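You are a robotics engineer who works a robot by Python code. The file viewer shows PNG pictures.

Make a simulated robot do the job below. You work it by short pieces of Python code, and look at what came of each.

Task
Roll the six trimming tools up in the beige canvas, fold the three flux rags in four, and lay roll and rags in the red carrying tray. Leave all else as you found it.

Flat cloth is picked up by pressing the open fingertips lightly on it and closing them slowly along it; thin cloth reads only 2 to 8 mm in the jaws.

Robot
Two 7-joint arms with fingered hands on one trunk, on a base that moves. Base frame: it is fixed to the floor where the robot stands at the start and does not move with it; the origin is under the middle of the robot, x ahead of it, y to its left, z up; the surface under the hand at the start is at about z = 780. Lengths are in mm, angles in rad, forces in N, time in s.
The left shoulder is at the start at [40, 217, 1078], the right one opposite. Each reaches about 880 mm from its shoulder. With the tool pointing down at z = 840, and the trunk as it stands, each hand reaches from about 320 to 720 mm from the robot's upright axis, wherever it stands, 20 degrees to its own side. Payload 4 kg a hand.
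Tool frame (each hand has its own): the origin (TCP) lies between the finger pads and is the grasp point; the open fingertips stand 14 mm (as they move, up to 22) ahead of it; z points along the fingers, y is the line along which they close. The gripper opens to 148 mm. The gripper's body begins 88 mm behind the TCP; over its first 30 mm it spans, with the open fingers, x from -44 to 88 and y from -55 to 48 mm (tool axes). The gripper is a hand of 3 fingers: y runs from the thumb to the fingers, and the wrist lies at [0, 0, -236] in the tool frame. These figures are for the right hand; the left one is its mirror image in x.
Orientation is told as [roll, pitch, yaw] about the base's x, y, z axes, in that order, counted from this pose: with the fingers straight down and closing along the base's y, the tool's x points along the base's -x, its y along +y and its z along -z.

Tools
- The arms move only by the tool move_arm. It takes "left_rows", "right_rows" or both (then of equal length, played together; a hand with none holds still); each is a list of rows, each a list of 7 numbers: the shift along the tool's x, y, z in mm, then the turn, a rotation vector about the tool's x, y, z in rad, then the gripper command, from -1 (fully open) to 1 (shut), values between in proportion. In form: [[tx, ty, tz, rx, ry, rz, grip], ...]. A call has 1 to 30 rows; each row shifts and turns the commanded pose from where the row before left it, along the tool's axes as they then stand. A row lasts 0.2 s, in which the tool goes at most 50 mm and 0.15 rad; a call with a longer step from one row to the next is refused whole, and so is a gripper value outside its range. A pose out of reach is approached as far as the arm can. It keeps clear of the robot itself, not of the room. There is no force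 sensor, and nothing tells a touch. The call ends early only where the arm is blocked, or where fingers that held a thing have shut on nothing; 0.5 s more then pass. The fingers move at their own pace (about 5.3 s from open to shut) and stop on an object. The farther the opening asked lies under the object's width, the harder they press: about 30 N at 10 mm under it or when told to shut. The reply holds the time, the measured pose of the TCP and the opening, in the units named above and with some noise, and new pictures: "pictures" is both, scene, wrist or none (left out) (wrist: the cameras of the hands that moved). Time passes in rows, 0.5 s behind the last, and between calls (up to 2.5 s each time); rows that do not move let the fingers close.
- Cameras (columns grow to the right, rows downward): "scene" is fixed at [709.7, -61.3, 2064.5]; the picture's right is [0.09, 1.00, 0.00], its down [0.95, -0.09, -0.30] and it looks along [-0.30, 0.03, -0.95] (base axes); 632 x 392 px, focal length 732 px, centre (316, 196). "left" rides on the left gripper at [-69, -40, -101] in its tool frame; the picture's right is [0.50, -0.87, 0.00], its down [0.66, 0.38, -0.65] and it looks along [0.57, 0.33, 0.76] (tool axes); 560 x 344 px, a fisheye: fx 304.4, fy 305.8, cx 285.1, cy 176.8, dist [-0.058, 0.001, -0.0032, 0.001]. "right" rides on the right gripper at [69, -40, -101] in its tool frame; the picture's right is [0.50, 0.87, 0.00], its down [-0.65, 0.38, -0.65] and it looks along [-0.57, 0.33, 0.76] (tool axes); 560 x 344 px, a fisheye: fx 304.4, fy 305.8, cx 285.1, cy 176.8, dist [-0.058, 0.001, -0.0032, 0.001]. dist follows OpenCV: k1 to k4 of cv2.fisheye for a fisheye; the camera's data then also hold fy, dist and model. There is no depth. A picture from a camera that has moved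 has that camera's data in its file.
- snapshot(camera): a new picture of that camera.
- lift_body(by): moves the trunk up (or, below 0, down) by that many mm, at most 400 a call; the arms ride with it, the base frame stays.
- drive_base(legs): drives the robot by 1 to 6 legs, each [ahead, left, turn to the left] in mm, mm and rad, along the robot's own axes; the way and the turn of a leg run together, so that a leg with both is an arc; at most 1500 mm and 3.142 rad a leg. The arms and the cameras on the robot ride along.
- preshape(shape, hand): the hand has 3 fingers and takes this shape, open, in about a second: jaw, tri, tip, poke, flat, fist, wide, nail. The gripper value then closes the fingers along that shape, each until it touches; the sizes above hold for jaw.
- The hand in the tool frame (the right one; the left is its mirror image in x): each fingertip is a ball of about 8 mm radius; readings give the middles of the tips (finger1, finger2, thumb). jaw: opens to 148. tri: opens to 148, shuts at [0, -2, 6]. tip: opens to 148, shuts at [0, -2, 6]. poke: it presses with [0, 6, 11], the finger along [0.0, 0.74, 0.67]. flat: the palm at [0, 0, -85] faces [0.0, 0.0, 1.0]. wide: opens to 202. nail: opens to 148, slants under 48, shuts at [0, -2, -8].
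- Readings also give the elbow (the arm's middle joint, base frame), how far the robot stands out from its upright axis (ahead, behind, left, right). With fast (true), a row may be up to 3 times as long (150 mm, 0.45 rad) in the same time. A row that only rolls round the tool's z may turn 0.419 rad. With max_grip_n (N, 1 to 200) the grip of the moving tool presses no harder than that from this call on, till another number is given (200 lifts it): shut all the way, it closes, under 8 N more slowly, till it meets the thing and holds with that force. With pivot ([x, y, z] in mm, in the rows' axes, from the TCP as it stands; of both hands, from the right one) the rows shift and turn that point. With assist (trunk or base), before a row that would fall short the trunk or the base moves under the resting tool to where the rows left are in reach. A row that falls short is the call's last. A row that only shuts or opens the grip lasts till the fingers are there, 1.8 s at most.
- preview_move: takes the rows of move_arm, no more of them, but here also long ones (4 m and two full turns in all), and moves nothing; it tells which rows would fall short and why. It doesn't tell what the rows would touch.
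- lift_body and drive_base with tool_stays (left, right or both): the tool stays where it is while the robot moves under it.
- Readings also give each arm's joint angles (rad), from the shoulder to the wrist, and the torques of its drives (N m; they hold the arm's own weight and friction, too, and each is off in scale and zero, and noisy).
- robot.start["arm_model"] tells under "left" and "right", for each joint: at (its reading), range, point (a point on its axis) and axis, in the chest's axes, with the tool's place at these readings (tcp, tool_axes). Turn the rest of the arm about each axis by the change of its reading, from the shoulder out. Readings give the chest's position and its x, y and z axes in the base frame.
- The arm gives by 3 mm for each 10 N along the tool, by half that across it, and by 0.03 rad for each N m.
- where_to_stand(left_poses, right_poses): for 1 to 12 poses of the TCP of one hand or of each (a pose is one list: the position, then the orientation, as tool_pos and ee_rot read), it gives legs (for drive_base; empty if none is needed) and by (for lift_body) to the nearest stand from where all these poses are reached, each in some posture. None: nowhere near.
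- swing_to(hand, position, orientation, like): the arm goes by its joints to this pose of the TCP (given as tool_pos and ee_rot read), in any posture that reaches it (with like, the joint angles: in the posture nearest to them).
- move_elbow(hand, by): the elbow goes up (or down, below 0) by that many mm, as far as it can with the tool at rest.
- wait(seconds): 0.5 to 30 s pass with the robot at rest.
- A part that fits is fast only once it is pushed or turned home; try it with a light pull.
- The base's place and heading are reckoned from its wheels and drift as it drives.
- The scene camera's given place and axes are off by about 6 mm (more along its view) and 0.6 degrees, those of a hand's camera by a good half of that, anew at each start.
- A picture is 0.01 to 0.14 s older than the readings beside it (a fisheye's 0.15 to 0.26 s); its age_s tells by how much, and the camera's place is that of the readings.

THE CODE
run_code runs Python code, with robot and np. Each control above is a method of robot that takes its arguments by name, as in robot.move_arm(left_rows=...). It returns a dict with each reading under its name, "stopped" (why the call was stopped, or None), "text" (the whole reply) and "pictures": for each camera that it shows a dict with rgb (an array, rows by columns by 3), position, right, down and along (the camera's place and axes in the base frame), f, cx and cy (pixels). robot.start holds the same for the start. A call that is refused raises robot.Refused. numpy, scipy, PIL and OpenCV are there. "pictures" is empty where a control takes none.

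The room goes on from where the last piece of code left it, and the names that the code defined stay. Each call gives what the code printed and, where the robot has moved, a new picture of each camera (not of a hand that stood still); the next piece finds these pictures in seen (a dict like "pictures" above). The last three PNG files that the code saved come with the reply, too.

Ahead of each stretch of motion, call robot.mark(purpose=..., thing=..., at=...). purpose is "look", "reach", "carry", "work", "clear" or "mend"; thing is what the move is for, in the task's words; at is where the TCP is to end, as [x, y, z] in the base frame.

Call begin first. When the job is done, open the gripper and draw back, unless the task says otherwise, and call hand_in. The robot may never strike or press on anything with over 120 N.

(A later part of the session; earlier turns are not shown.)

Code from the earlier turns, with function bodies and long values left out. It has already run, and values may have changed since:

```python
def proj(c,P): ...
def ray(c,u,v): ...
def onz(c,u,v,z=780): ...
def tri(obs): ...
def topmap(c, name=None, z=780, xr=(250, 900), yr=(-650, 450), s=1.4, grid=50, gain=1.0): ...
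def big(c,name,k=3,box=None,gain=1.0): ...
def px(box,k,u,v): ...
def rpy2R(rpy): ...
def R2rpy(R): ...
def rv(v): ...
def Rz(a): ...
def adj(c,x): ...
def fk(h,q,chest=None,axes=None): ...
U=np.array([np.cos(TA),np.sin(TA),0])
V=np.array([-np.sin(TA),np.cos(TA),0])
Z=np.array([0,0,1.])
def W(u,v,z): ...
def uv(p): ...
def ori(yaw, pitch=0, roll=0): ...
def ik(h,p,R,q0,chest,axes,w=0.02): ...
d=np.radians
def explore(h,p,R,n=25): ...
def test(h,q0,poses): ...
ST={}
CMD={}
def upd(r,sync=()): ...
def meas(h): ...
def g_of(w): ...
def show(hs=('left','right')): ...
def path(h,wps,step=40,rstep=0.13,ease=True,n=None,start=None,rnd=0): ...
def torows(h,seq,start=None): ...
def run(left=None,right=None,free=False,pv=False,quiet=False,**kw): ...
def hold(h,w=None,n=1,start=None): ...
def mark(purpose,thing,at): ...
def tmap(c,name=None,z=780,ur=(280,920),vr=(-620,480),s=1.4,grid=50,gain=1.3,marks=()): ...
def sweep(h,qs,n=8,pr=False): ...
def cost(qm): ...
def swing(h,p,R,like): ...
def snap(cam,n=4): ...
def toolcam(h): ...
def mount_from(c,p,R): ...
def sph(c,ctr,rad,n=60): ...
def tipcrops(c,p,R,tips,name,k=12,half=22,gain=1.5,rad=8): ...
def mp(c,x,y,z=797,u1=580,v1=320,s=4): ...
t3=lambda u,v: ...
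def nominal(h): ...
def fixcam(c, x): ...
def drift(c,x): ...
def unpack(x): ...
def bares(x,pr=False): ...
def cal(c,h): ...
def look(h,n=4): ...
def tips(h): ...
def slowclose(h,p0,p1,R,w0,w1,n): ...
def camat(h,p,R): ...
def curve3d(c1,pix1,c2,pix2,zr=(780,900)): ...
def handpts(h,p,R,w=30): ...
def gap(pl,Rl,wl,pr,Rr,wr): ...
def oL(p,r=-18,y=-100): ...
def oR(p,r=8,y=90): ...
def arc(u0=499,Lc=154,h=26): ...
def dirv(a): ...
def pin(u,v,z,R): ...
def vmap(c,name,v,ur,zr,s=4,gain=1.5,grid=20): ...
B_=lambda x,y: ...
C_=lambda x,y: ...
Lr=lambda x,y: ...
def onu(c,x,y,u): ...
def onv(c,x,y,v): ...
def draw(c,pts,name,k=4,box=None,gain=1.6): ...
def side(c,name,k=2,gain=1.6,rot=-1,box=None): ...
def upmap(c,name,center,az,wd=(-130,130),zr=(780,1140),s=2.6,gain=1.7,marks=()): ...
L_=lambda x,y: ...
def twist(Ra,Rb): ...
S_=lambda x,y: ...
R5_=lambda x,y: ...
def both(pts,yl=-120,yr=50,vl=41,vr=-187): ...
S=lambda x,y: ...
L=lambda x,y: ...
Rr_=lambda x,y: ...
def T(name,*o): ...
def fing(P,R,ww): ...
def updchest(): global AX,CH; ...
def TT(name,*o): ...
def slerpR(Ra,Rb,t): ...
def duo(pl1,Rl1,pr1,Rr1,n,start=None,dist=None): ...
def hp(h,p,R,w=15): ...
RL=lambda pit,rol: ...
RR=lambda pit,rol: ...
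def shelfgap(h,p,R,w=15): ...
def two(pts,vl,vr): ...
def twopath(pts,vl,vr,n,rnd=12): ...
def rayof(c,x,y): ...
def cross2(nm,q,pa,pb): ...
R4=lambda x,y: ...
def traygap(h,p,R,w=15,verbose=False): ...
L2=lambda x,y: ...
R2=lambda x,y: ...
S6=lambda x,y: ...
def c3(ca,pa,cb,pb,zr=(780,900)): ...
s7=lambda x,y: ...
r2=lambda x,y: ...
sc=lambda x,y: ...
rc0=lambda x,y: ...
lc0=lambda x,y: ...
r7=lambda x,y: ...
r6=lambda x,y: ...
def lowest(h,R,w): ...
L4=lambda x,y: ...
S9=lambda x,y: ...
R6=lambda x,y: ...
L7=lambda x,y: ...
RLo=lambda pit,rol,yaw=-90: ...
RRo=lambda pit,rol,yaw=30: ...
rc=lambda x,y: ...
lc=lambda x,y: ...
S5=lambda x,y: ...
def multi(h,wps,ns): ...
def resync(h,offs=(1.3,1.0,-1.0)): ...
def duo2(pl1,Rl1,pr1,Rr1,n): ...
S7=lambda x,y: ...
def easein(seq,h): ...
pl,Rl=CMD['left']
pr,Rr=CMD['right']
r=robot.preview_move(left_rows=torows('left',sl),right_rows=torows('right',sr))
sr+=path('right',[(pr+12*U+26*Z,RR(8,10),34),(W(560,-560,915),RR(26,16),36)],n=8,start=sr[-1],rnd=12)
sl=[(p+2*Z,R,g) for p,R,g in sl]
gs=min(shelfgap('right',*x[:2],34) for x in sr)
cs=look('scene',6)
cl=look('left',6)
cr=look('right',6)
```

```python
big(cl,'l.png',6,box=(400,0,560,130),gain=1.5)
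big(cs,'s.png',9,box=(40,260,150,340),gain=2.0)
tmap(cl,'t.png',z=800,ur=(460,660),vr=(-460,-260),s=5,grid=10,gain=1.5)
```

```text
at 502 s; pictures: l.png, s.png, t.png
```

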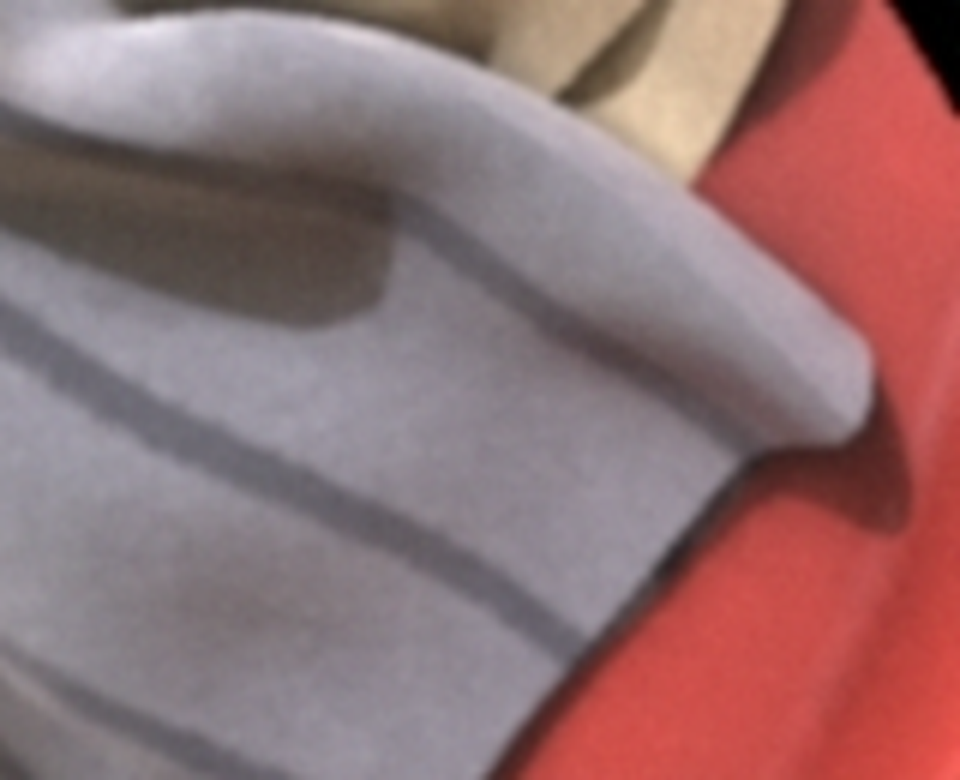

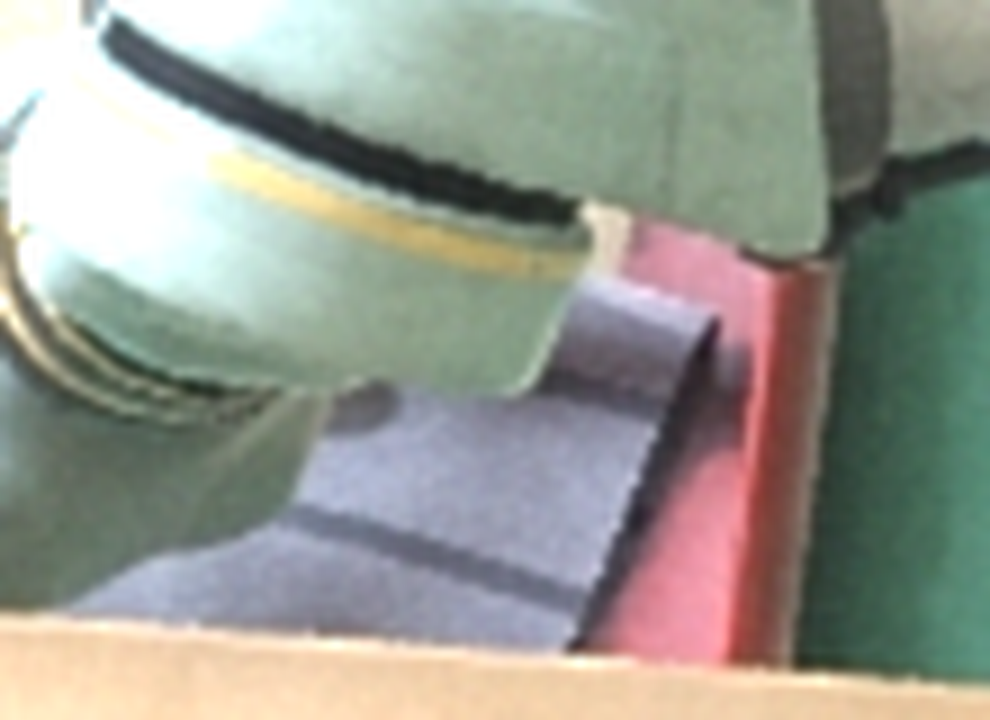

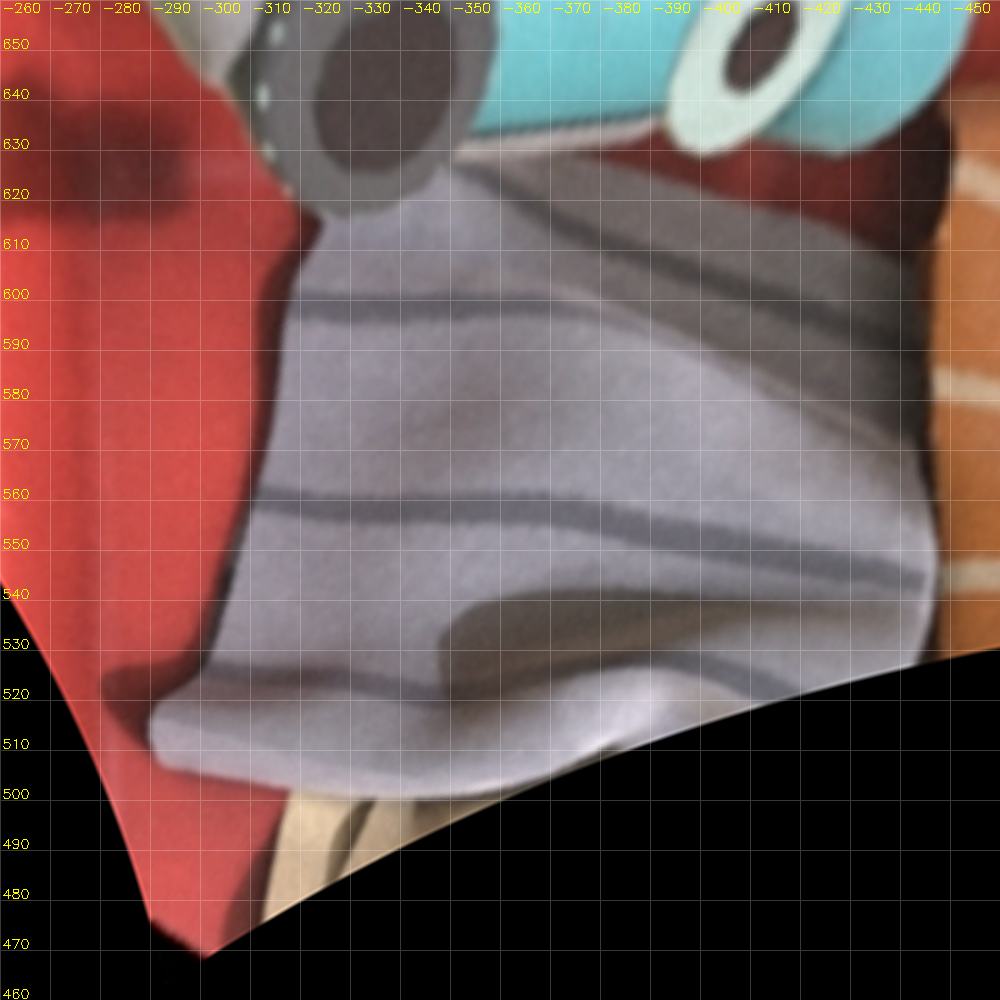

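```python
cs=look('scene',6); cl=look('left',4); cr=look('right',4)
big(cs,'s.png',2.2,gain=1.2); big(cl,'l.png',2,gain=1.4); big(cr,'r.png',2,gain=1.4)
show()
```

```text
left uvz [ 565.6 -399.3  929.3] meas-cmd [0.6 0.7 2.3] drot [-0.006  0.003 -0.001] w 34.6 q [ 1.32 -0.07 -0.95  1.26  1.74 -1.74  0.68] elbow [ 396.  -47. 1004.]
right uvz [ 562.9 -557.4  912.7] meas-cmd [ 2.9  2.6 -2.3] drot [ 0.003 -0.004 -0.002] w 36.4 q [ 1.89  1.14 -1.86  1.78 -1.84  1.18  0.38] elbow [ 210. -750. 1125.]
t 501.9 stopped None chest [   4. -215. 1077.]
at 502 s; pictures: s.png, l.png, r.png
```

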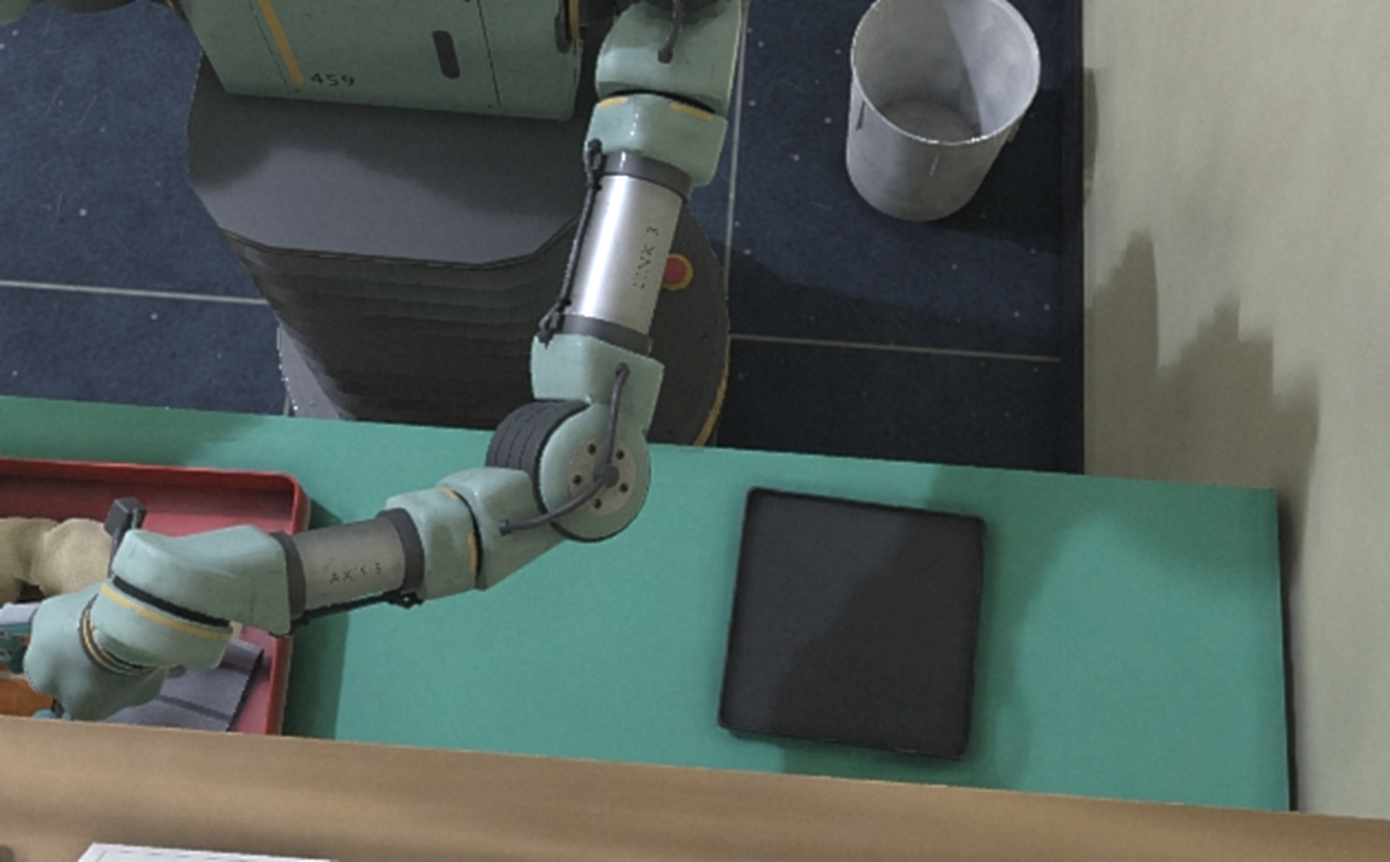

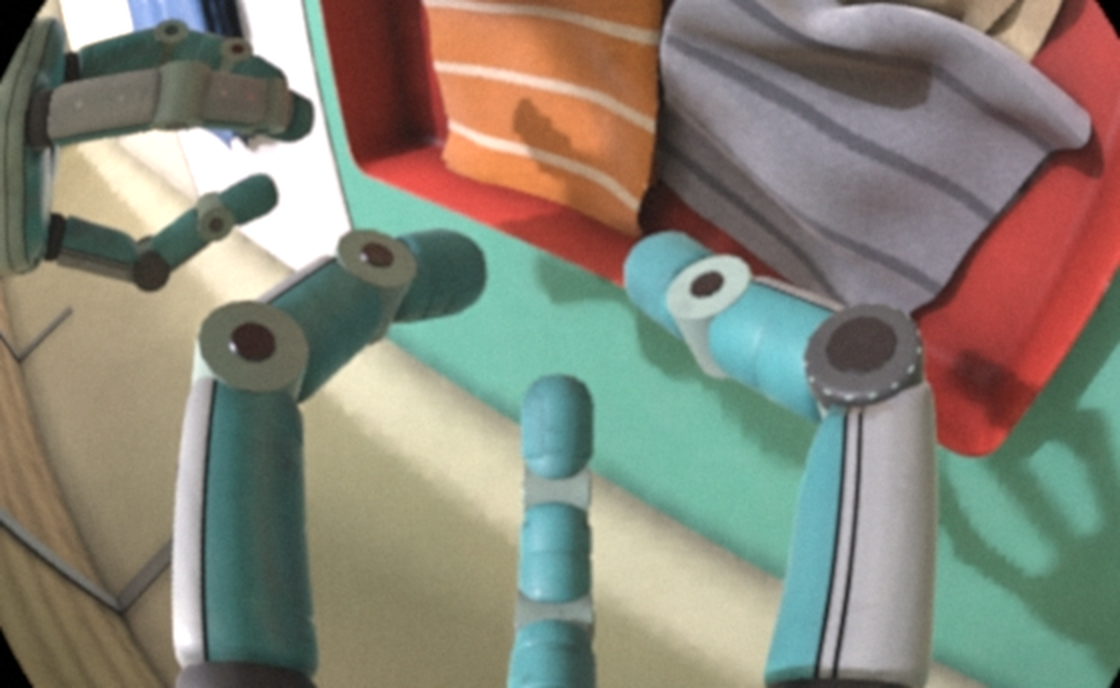

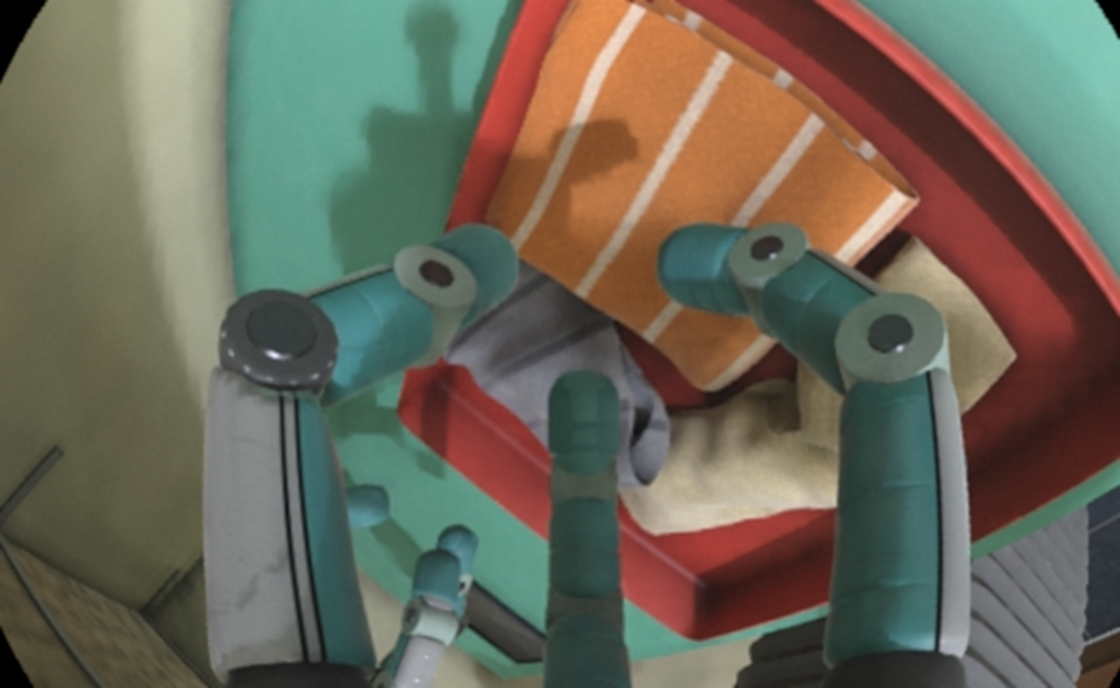

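```python
tmap(cl,'a.png',z=795,ur=(420,680),vr=(-500,-240),s=3.5,grid=20,gain=1.5)
tmap(cs,'b.png',z=800,ur=(400,620),vr=(-480,-240),s=3.5,grid=20,gain=1.5)
big(cl,'c.png',4,box=(310,0,560,240),gain=1.6)
```

```text
at 502 s; pictures: a.png, b.png, c.png
```

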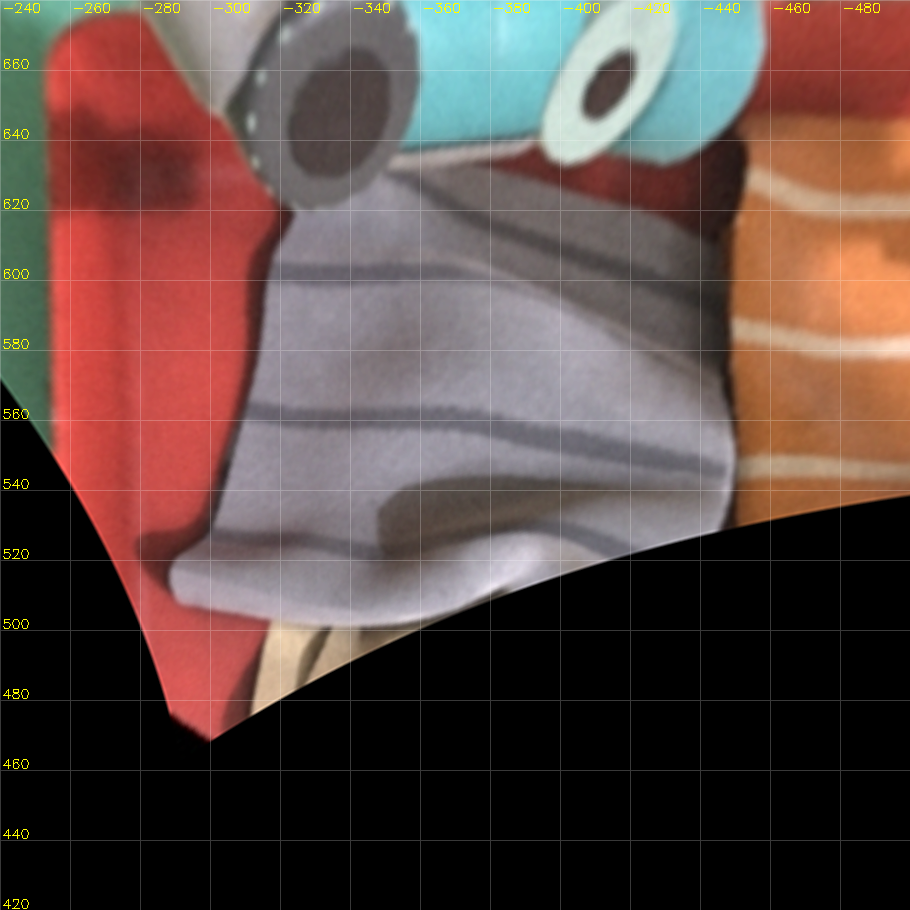

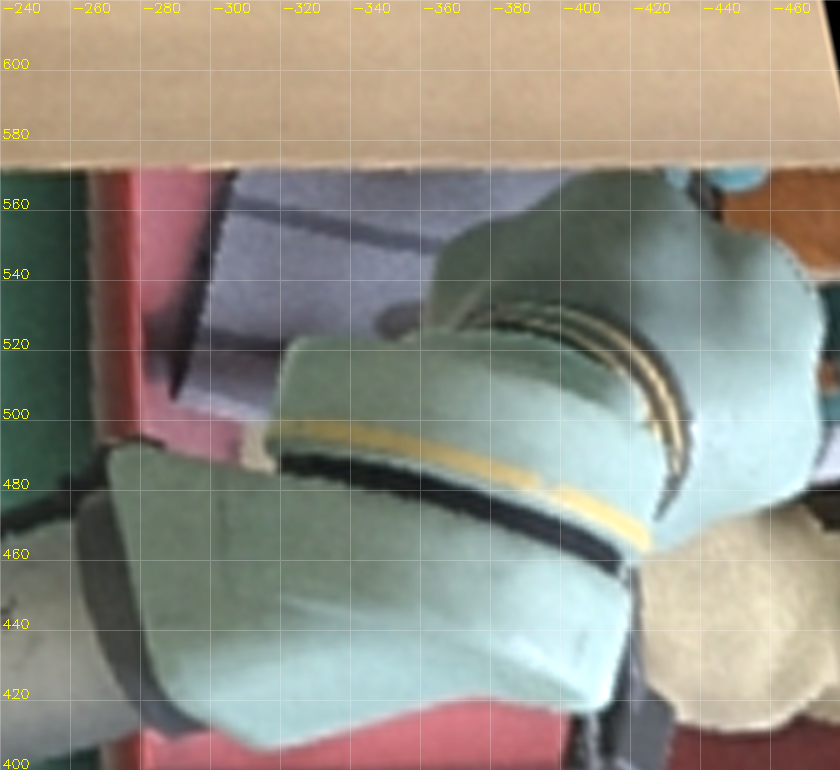

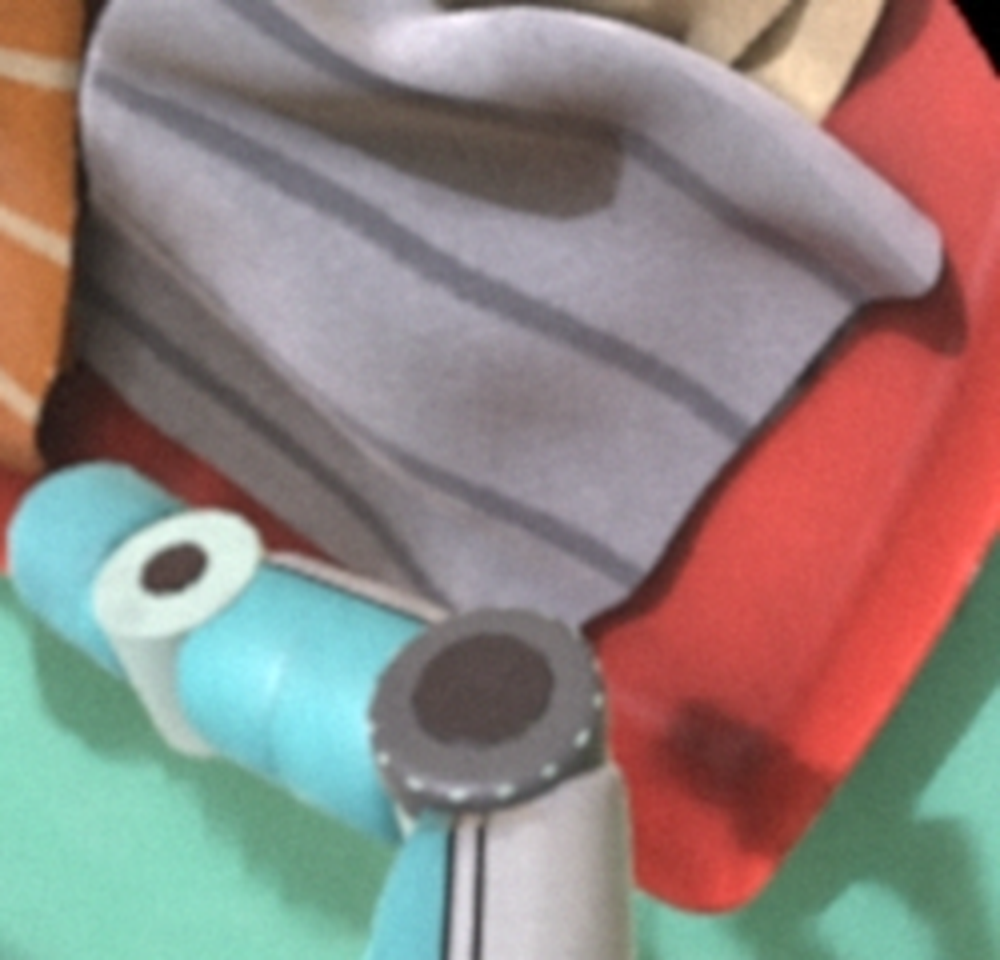

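```python
for yaw in (-150,-90):
  for rol in (0,6,12):
    for v_ in (-310,-316,-322):
        p=W(512,v_,806); R=ori(d(yaw),d(0),d(rol)); print(yaw,rol,v_,traygap('left',p,R,40))
p=W(512,-316,806); fing(p,RL(0,8),40); fing(p,RLo(0,8),40)
test('left',ST['left_joint angles'],[('a',W(530,-350,900),RL(4,-10)),('b',W(512,-318,850),RL(0,8)),('c',W(512,-316,806),RL(0,8)),('d',W(505,-200,1000),RL(10,0)),('e',W(500,-80,1100),RL(30,-15))])
test('right',ST['right_joint angles'],[('a',W(520,-520,950),RR(20,30)),('b',W(480,-400,970),RR(15,55)),('c',W(480,-250,970),RR(10,70))])
```

```text
-150 0 -310 (-9, 791)
-150 0 -316 (-8, 791)
-150 0 -322 (-3, 791)
-150 6 -310 (-6, 788)
-150 6 -316 (-4, 788)
-150 6 -322 (1, 788)
-150 12 -310 (-5, 786)
-150 12 -316 (1, 786)
-150 12 -322 (5, 786)
-90 0 -310 (-9, 791)
-90 0 -316 (-8, 791)
-90 0 -322 (-2, 791)
-90 6 -310 (-6, 788)
-90 6 -316 (-3, 788)
-90 6 -322 (2, 788)
-90 12 -310 (-4, 786)
-90 12 -316 (2, 786)
-90 12 -322 (6, 786)
   f1 [ 540. -315.  800.]
   f2 [ 498. -339.  797.]
   th [ 498. -291.  803.]
   f1 [ 526. -291.  803.]
   f2 [ 526. -339.  797.]
   th [ 484. -315.  800.]
a                      [ 1.48 -0.12 -1.22  1.16  2.03 -2.07  0.89] err 0.0 0.0 elbow [ 397.  -66. 1057.] wrist [ 514. -309. 1132.]
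b                      [ 1.51 -0.22 -1.43  1.01  2.2  -2.26  0.98] err 0.0 0.0 elbow [ 388. -101. 1060.] wrist [ 512. -351. 1083.]
c                      [ 1.42 -0.21 -1.44  1.01  2.08 -2.2   0.93] err 0.0 0.0 elbow [ 386. -100. 1028.] wrist [ 512. -349. 1039.]
d                      [ 1.79  0.23 -1.38  1.59  2.4  -2.21  1.11] err 0.0 0.0 elbow [ 391.   60. 1161.] wrist [ 464. -200. 1232.]
e                      [ 1.79  0.66 -1.08  1.98  2.25 -2.13  1.08] err 0.0 0.0 elbow [ 333.  210. 1157.] wrist [ 382.  -27. 1297.]
a                      [ 1.88  1.2  -1.77  1.79 -1.54  1.24  0.27] err 0.0 0.0 elbow [ 191. -757. 1122.] wrist [ 439. -631. 1142.]
b                      [ 1.68  1.2  -1.64  1.96 -1.14  0.89  0.4 ] err 0.0 0.0 elbow [ 197. -756. 1095.] wrist [ 419. -586. 1101.]
c                      [ 1.49  0.92 -1.57  2.   -1.02  0.5   0.58] err 0.0 0.0 elbow [ 282. -699. 1061.] wrist [ 439. -468. 1049.]
at 502 s; pictures: none, as the robot has not moved
```

```python
for yaw in (90,30):
  for rol in (12,20,28,35):
    print(yaw,rol,[(v_,traygap('right',W(512,v_,808),ori(d(yaw),0,d(rol)),34)) for v_ in (-305,-310,-316,-322)])
p=W(512,-312,808); fing(p,RR(0,25),34); fing(p,RRo(0,25),34)
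test('right',ST['right_joint angles'],[('a',W(530,-420,900),RR(12,22)),('b',W(512,-325,860),RR(0,25)),('c',W(512,-312,808),RR(0,25)),('d',W(500,-280,1000),RR(10,30)),('e',W(480,-200,1110),RR(18,32))])
test('left',ST['left_joint angles'],[('a',W(520,-250,960),RL(8,-45)),('b',W(480,-60,985),RL(10,-65))])
```

```text
90 12 [(-305, (-8, 789)), (-310, (-3, 789)), (-316, (3, 789)), (-322, (8, 789))]
90 20 [(-305, (-5, 786)), (-310, (0, 786)), (-316, (6, 786)), (-322, (12, 786))]
90 28 [(-305, (-2, 784)), (-310, (3, 784)), (-316, (9, 784)), (-322, (14, 784))]
90 35 [(-305, (-1, 782)), (-310, (4, 782)), (-316, (10, 782)), (-322, (16, 782))]
30 12 [(-305, (-7, 789)), (-310, (-2, 789)), (-316, (4, 789)), (-322, (8, 789))]
30 20 [(-305, (-5, 786)), (-310, (0, 786)), (-316, (6, 786)), (-322, (12, 786))]
30 28 [(-305, (-2, 784)), (-310, (3, 784)), (-316, (9, 784)), (-322, (15, 784))]
30 35 [(-305, (-1, 782)), (-310, (4, 782)), (-316, (10, 782)), (-322, (16, 782))]
   f1 [ 499. -329.  793.]
   f2 [ 499. -290.  812.]
   th [ 537. -309.  803.]
   f1 [ 487. -309.  803.]
   f2 [ 524. -290.  812.]
   th [ 524. -329.  793.]
a                      [ 1.82  0.91 -1.82  1.8  -1.68  1.25  0.53] err 0.0 0.0 elbow [ 278. -698. 1133.] wrist [ 481. -506. 1114.]
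b                      [ 1.7   0.69 -1.79  1.7  -1.57  1.26  0.55] err 0.0 0.0 elbow [ 335. -638. 1112.] wrist [ 512. -425. 1074.]
c                      [ 1.6   0.66 -1.81  1.68 -1.61  1.16  0.6 ] err 0.0 0.0 elbow [ 345. -627. 1082.] wrist [ 512. -412. 1022.]
d                      [ 1.91  0.69 -1.66  1.85 -1.59  1.27  0.84] err 0.0 0.0 elbow [ 320. -638. 1178.] wrist [ 459. -396. 1201.]
e                      [ 2.11  0.52 -1.57  1.84 -1.63  1.3   1.12] err 0.0 0.0 elbow [ 323. -580. 1250.] wrist [ 407. -319. 1300.]
a                      [ 1.19  0.36 -0.82  1.76  1.94 -1.72  0.74] err 0.0 0.0 elbow [371. 113. 966.] wrist [ 487.  -85. 1125.]
b                      [ 0.77  0.75 -0.27  1.91  2.32 -1.65  0.4 ] err 0.0 0.0 elbow [251. 249. 902.] wrist [ 439.  150. 1083.]
at 502 s; pictures: none, as the robot has not moved
```

```python
sl=path('left',[(W(520,-260,975),RL(8,-45),45),(W(480,-40,995),RL(10,-62),58)],n=12,rnd=1)
sr=path('right',[(W(535,-430,915),RR(12,20),36),(W(512,-328,862),RR(2,20),36)],n=12,rnd=1)
print([gap(a[0],a[1],50,b[0],b[1],36)[0] for a,b in zip(sl,sr)])
print([shelfgap('left',a[0],a[1],50) for a in sl],[shelfgap('right',a[0],a[1],36) for a in sr])
run(left=sl,right=sr,pv=True)
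```

```text
[np.float64(84.6), np.float64(92.8), np.float64(102.6), np.float64(113.6), np.float64(126.1), np.float64(140.6), np.float64(156.4), np.float64(173.7), np.float64(192.3), np.float64(211.3), np.float64(230.6), np.float64(239.3)]
[37, 43, 50, 58, 66, 75, 83, 92, 101, 110, 119, 123] [98, 93, 87, 82, 77, 72, 70, 70, 71, 73, 76, 78]
12 rows; every row is in reach
left fingertips at the last pose, as now bent (base frame): [[454.0, -131.0, 1011.0], [495.0, -121.0, 994.0], [458.0, -110.0, 971.0]]
right fingertips at the last pose, as now bent (base frame): [[439.0, -422.0, 845.0], [446.0, -379.0, 861.0], [481.0, -407.0, 855.0]]
at 502 s; pictures: scene
```

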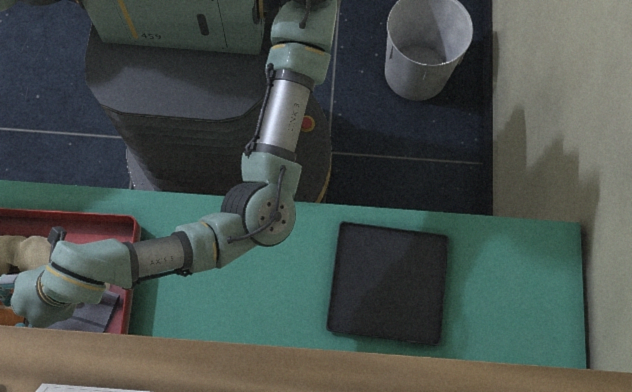

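```python
mark('mend','grey flux rag',W(512,-328,862))
run(left=sl,right=sr)
cs=look('scene',6); cl=look('left',4); cr=look('right',4)
big(cr,'r.png',2,gain=1.4); big(cl,'l.png',2,gain=1.4); tmap(cs,'b.png',z=800,ur=(400,600),vr=(-480,-240),s=3.5,grid=20,gain=1.5)
```

```text
left uvz [481.2 -38.3 994.9] meas-cmd [ 1.2  1.7 -0.1] drot [-0.007 -0.003 -0.002] w 56.5 q [ 0.83  0.85 -0.32  1.9   2.39 -1.64  0.36] elbow [244. 271. 931.]
right uvz [ 514.5 -325.9  859.6] meas-cmd [ 2.5  2.1 -2.4] drot [-0.001 -0.005  0.004] w 36.4 q [ 1.75  0.66 -1.82  1.75 -1.66  1.28  0.66] elbow [ 340. -632. 1126.]
t 505.6 stopped None chest [   4. -212. 1078.]
at 506 s; pictures: scene, right, left, r.png, l.png, b.png
```

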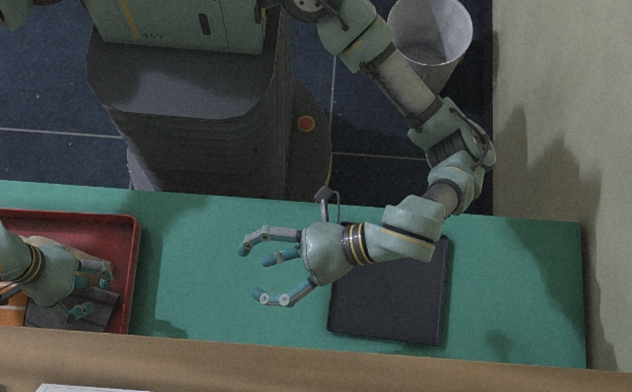

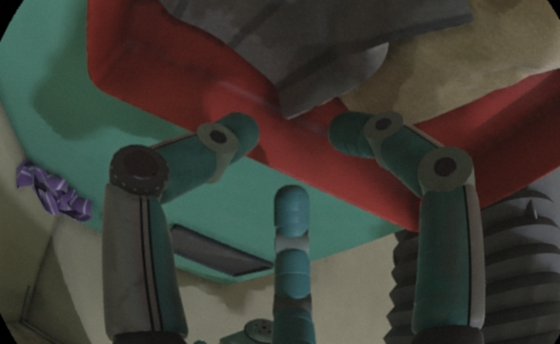

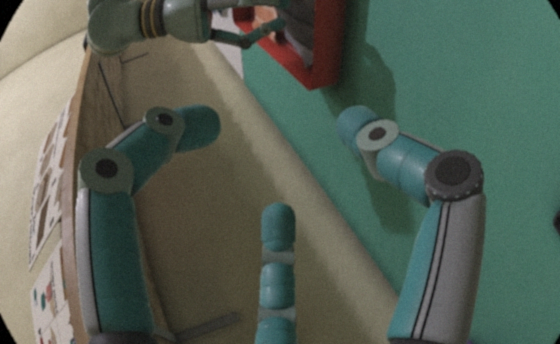

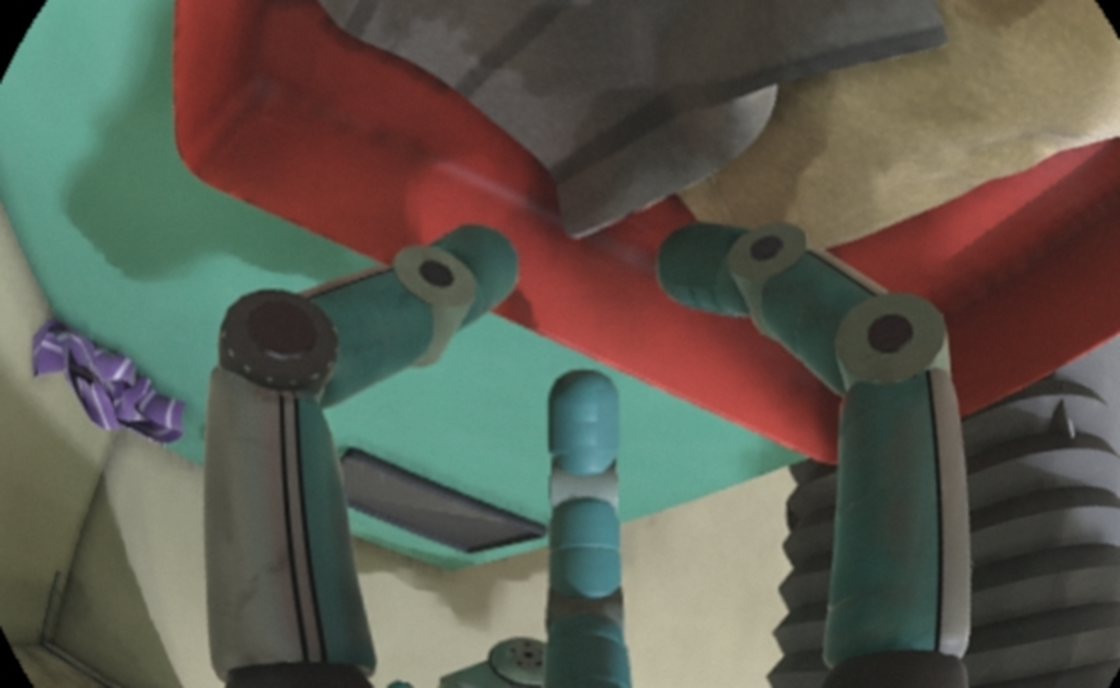

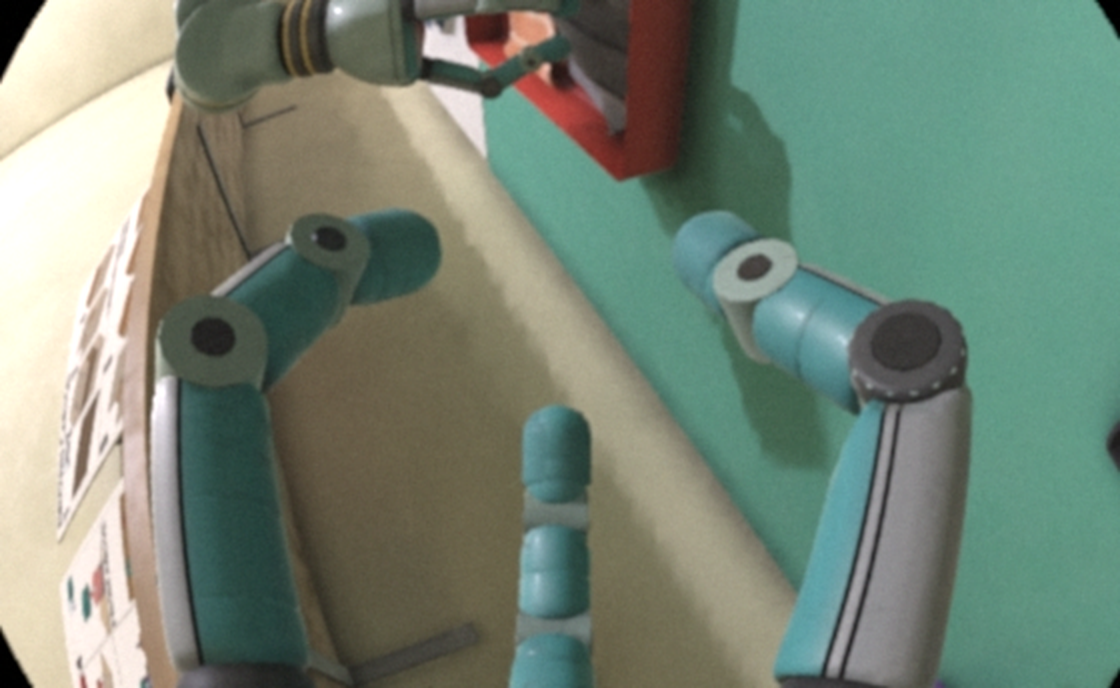

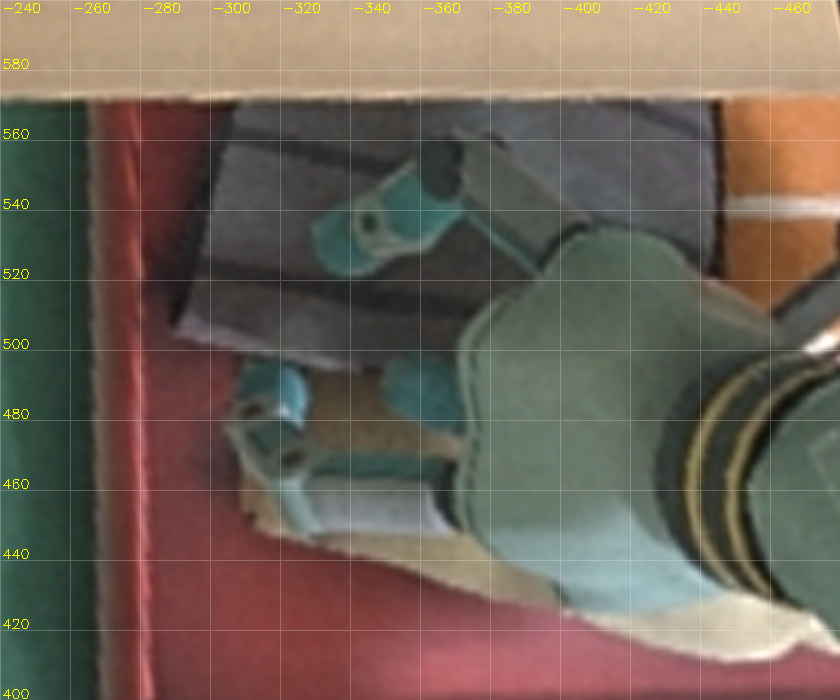

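```python
sp=lambda u_,v_,z_=800:(cs,*proj(cs,W(u_,v_,z_)))
TT('loop end',rc(578,236),sp(505,-290))
TT('stripe end',rc(553,182),sp(522,-295))
TT('flap',rc(678,195),sp(497,-309))
TT('stripe2',rc(462,95),sp(561,-305))
tmap(cr,'a.png',z=800,ur=(440,600),vr=(-420,-260),s=5,grid=20,gain=2.0)
big(cr,'c.png',4,box=(220,0,500,170),gain=2.2)
```

```text
loop end [ 508.  -289.1  801.4] [2.7 2.7]
stripe end [ 523.5 -296.8  792.9] [2.5 2.5]
flap [ 492.7 -313.4  787.5] [2.2 2.2]
stripe2 [ 562.1 -308.4  789.5] [2.3 2.3]
at 506 s; pictures: a.png, c.png
```

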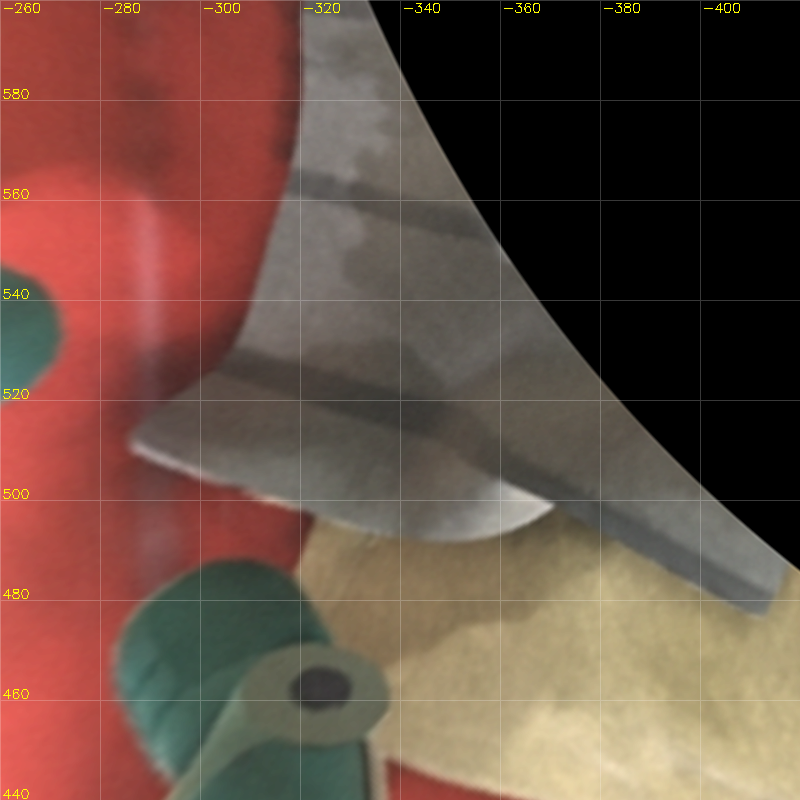

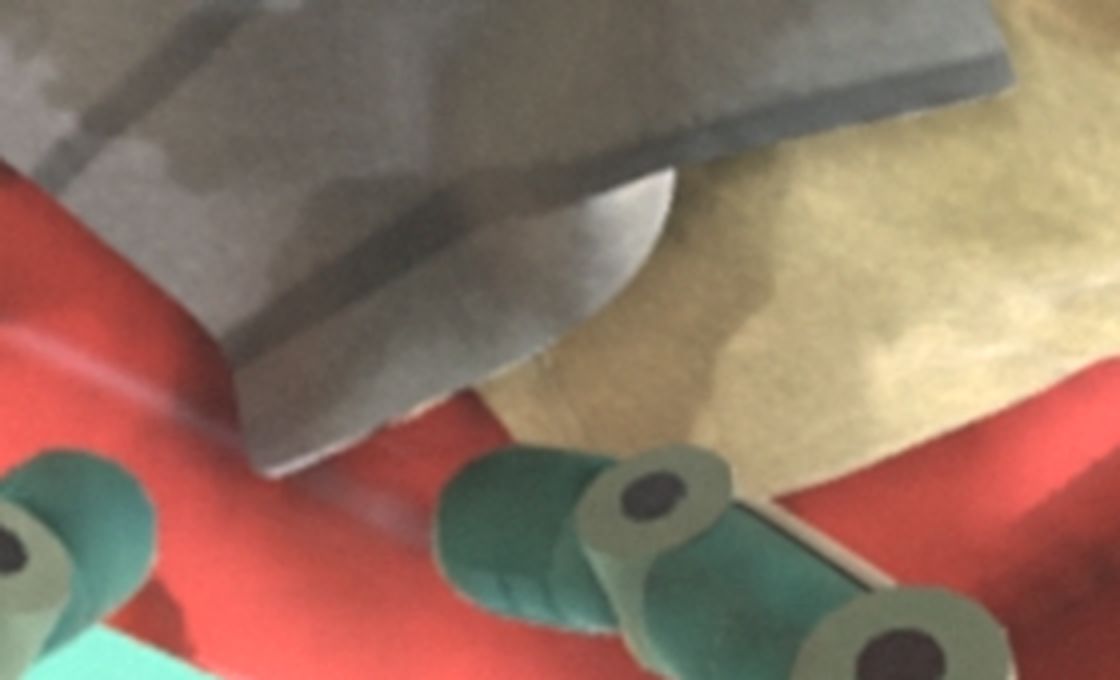

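```python
Rp=RRo(0,13)
for w_ in (38,25,12):
    print(w_,[(v_,traygap('right',W(508,v_,803),Rp,w_)) for v_ in (-306,-310,-314,-318)])
fing(W(508,-318,804),Rp,38)
off=1.8*U+2*V-2.2*Z
pA=W(508,-318,804)-off
s1=path('right',[(W(510,-322,845)-off,slerpR(CMD['right'][1],Rp,0.85),38),(pA+14*Z,Rp,38)],n=8,rnd=1)
print([traygap('right',a[0]+off,a[1],38) for a in s1])
run(right=s1,pv=True)
test('right',ST['right_joint angles'],[('c',pA,Rp),('d',W(500,-280,1000),RRo(10,30)),('e',W(480,-200,1110),RRo(18,32)),('f',W(620,-427,1046),RRo(42,42)),('g',W(430,-427,878),RRo(0,42)),('h',W(598,-427,836),RRo(-2,42))])
```

```text
38 [(-306, (-7, 783)), (-310, (-3, 783)), (-314, (-1, 783)), (-318, (2, 783))]
25 [(-306, (-4, 784)), (-310, (-2, 784)), (-314, (1, 784)), (-318, (5, 784))]
12 [(-306, (-3, 785)), (-310, (1, 785)), (-314, (4, 785)), (-318, (8, 785))]
   f1 [ 481. -317.  798.]
   f2 [ 521. -294.  803.]
   th [ 521. -339.  793.]
[(31, 836), (28, 834), (25, 833), (22, 832), (20, 830), (16, 825), (10, 810), (6, 798)]
8 rows; every row is in reach
right fingertips at the last pose, as now bent (base frame): [[425.0, -390.0, 812.0], [467.0, -374.0, 817.0], [460.0, -418.0, 807.0]]
c                      [ 1.65  0.58 -1.84  1.7  -1.8   1.35  1.74] err 0.0 0.0 elbow [ 359. -602. 1098.] wrist [ 506. -373. 1036.]
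d                      [ 1.85  0.7  -1.57  1.85 -1.65  1.34  1.88] err 0.0 0.0 elbow [ 325. -638. 1163.] wrist [ 459. -396. 1201.]
e                      [ 2.05  0.51 -1.49  1.84 -1.7   1.38  2.16] err 0.0 0.0 elbow [ 331. -580. 1235.] wrist [ 407. -319. 1300.]
f                      [ 1.76  1.01 -1.52  1.8  -1.86  0.91  1.97] err 0.0 0.0 elbow [ 252. -720. 1122.] wrist [ 462. -544. 1176.]
g                      [ 1.5   1.17 -1.57  1.92 -1.36  1.24  1.28] err 0.0 0.0 elbow [ 206. -752. 1068.] wrist [ 430. -585. 1053.]
h                      [ 1.46  0.7  -1.6   1.01 -1.31  1.56  0.73] err 0.1 0.0 elbow [ 334. -639. 1046.] wrist [ 606. -585. 1011.]
at 506 s; pictures: scene
```

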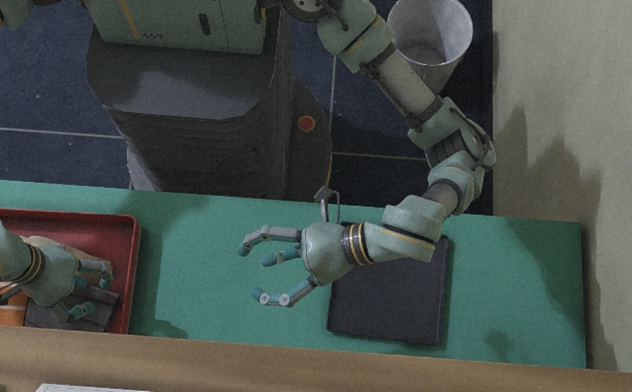

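```python
Rp=RRo(0,16)
pA=W(507,-319,805)-off
s1=path('right',[(W(510,-323,848)-off,slerpR(CMD['right'][1],Rp,0.9),38),(pA+10*Z,Rp,38)],n=8,rnd=1)
print([traygap('right',a[0]+off,a[1],38) for a in s1])
mark('mend','grey flux rag',pA)
run(right=s1)
cs=look('scene',6); cr=look('right',4); print(tips('right').round(0))
big(cr,'r.png',2,gain=1.8); tmap(cs,'b.png',z=805,ur=(400,600),vr=(-480,-240),s=3.5,grid=20,gain=1.5)
```

```text
[(31, 836), (29, 835), (27, 834), (25, 834), (23, 832), (21, 828), (13, 813), (7, 794)]
right uvz [ 507.4 -318.4  815.3] meas-cmd [ 2.2  2.6 -1.9] drot [-0.001 -0.005 -0.001] w 38.2 q [ 1.66  0.61 -1.82  1.74 -1.77  1.31  1.75] elbow [ 354. -615. 1101.]
t 507.8 stopped None chest [   4. -212. 1078.]
[[ 482. -317.  809.]
 [ 521. -294.  816.]
 [ 521. -339.  803.]]
at 508 s; pictures: scene, right, r.png, b.png
```

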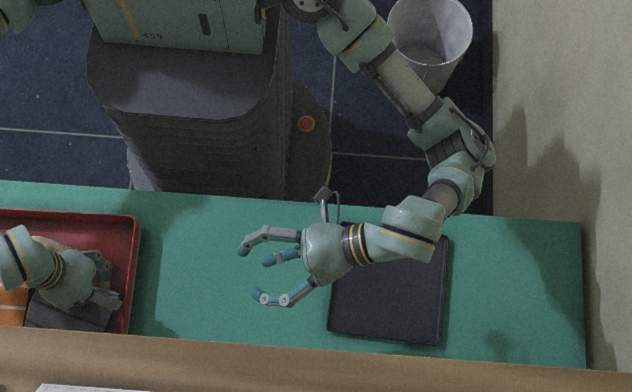

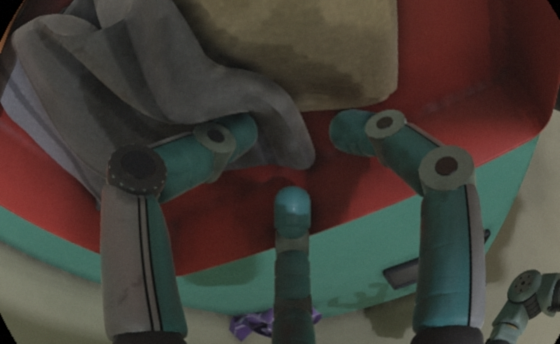

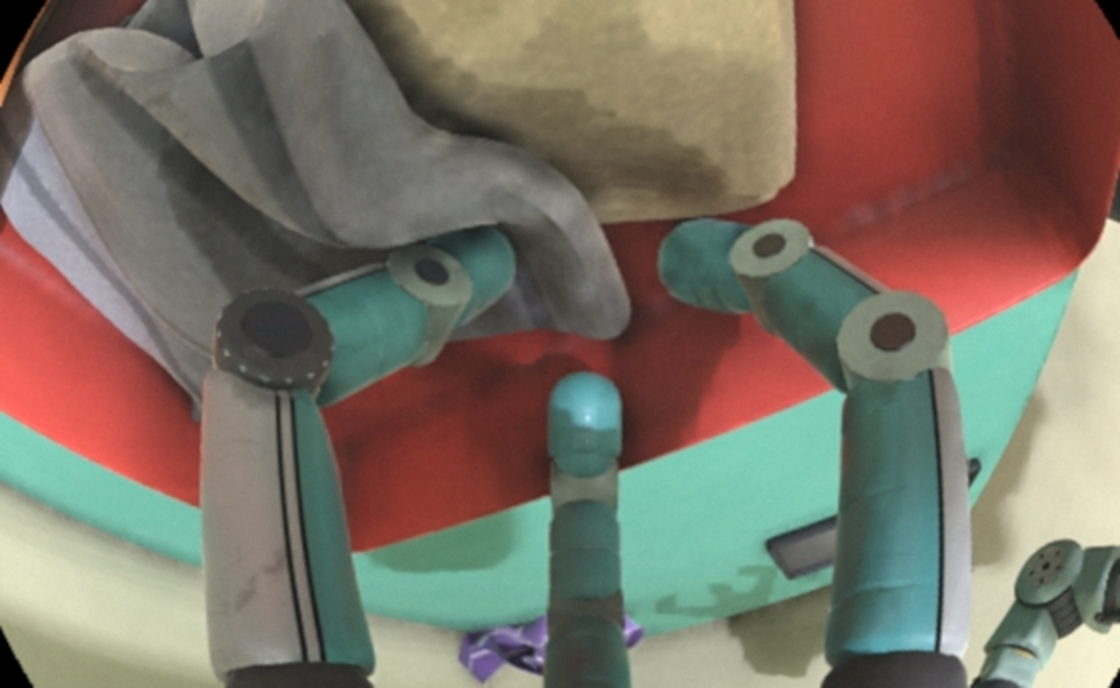

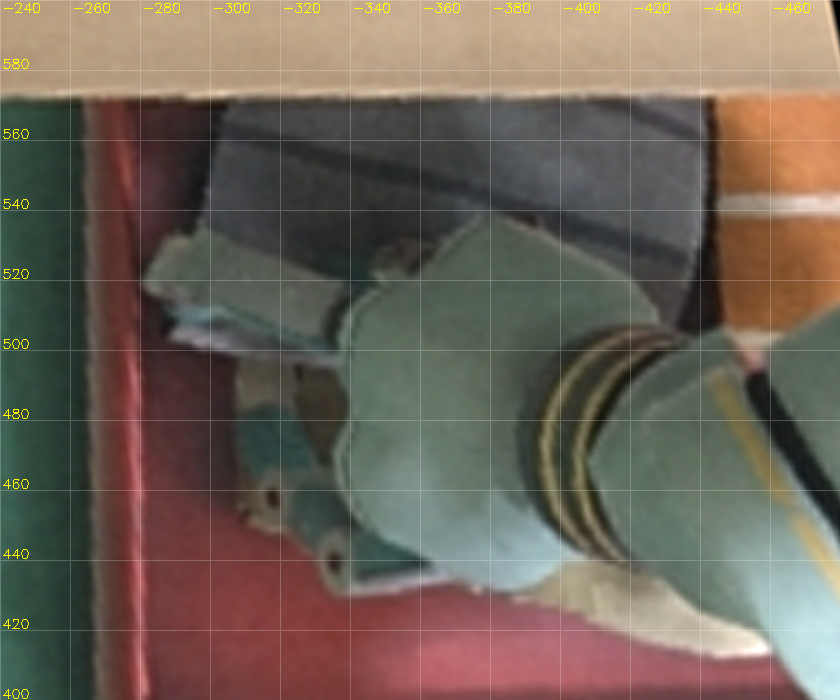

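```python
p0=W(507,-319,804)-off; p1=W(507,-313,801)-off
s=[(CMD['right'][0]+(p0-CMD['right'][0])*t,Rp,g_of(38)) for t in (0.6,1.0)]
s+=slowclose('right',p0,p1,Rp,38,8,7)+[(p1,Rp,1.0)]
run(right=s,max_grip_n=20)
print(ST['right_fingertips'])
s=path('right',[(p1+22*Z-3*V,Rp)],n=3)
run(right=s)
print(ST['right_fingertips'])
cr=look('right',4); big(cr,'r.png',2,gain=1.8)
```

```text
right uvz [ 507.4 -313.4  802.1] meas-cmd [ 2.2  1.6 -1.1] drot [-0.002 -0.006  0.001] w 17.8 q [ 1.64  0.59 -1.84  1.73 -1.78  1.27  1.77] elbow [ 358. -609. 1096.]
t 510.8 stopped None chest [   4. -212. 1080.]
[[6.6, 4.3, 1.8], [-7.3, 2.7, 0.9], [0.0, -9.8, 2.4]]
right uvz [ 507.8 -315.2  822.6] meas-cmd [ 2.6  2.8 -2.6] drot [-0.001 -0.005  0.001] w 15.8 q [ 1.68  0.6  -1.83  1.74 -1.75  1.31  1.76] elbow [ 355. -613. 1108.]
t 511.7 stopped None chest [   4. -212. 1080.]
[[6.6, 4.3, 1.8], [-7.5, 3.4, 2.2], [0.0, -9.2, 2.7]]
at 512 s; pictures: scene, right, r.png
```

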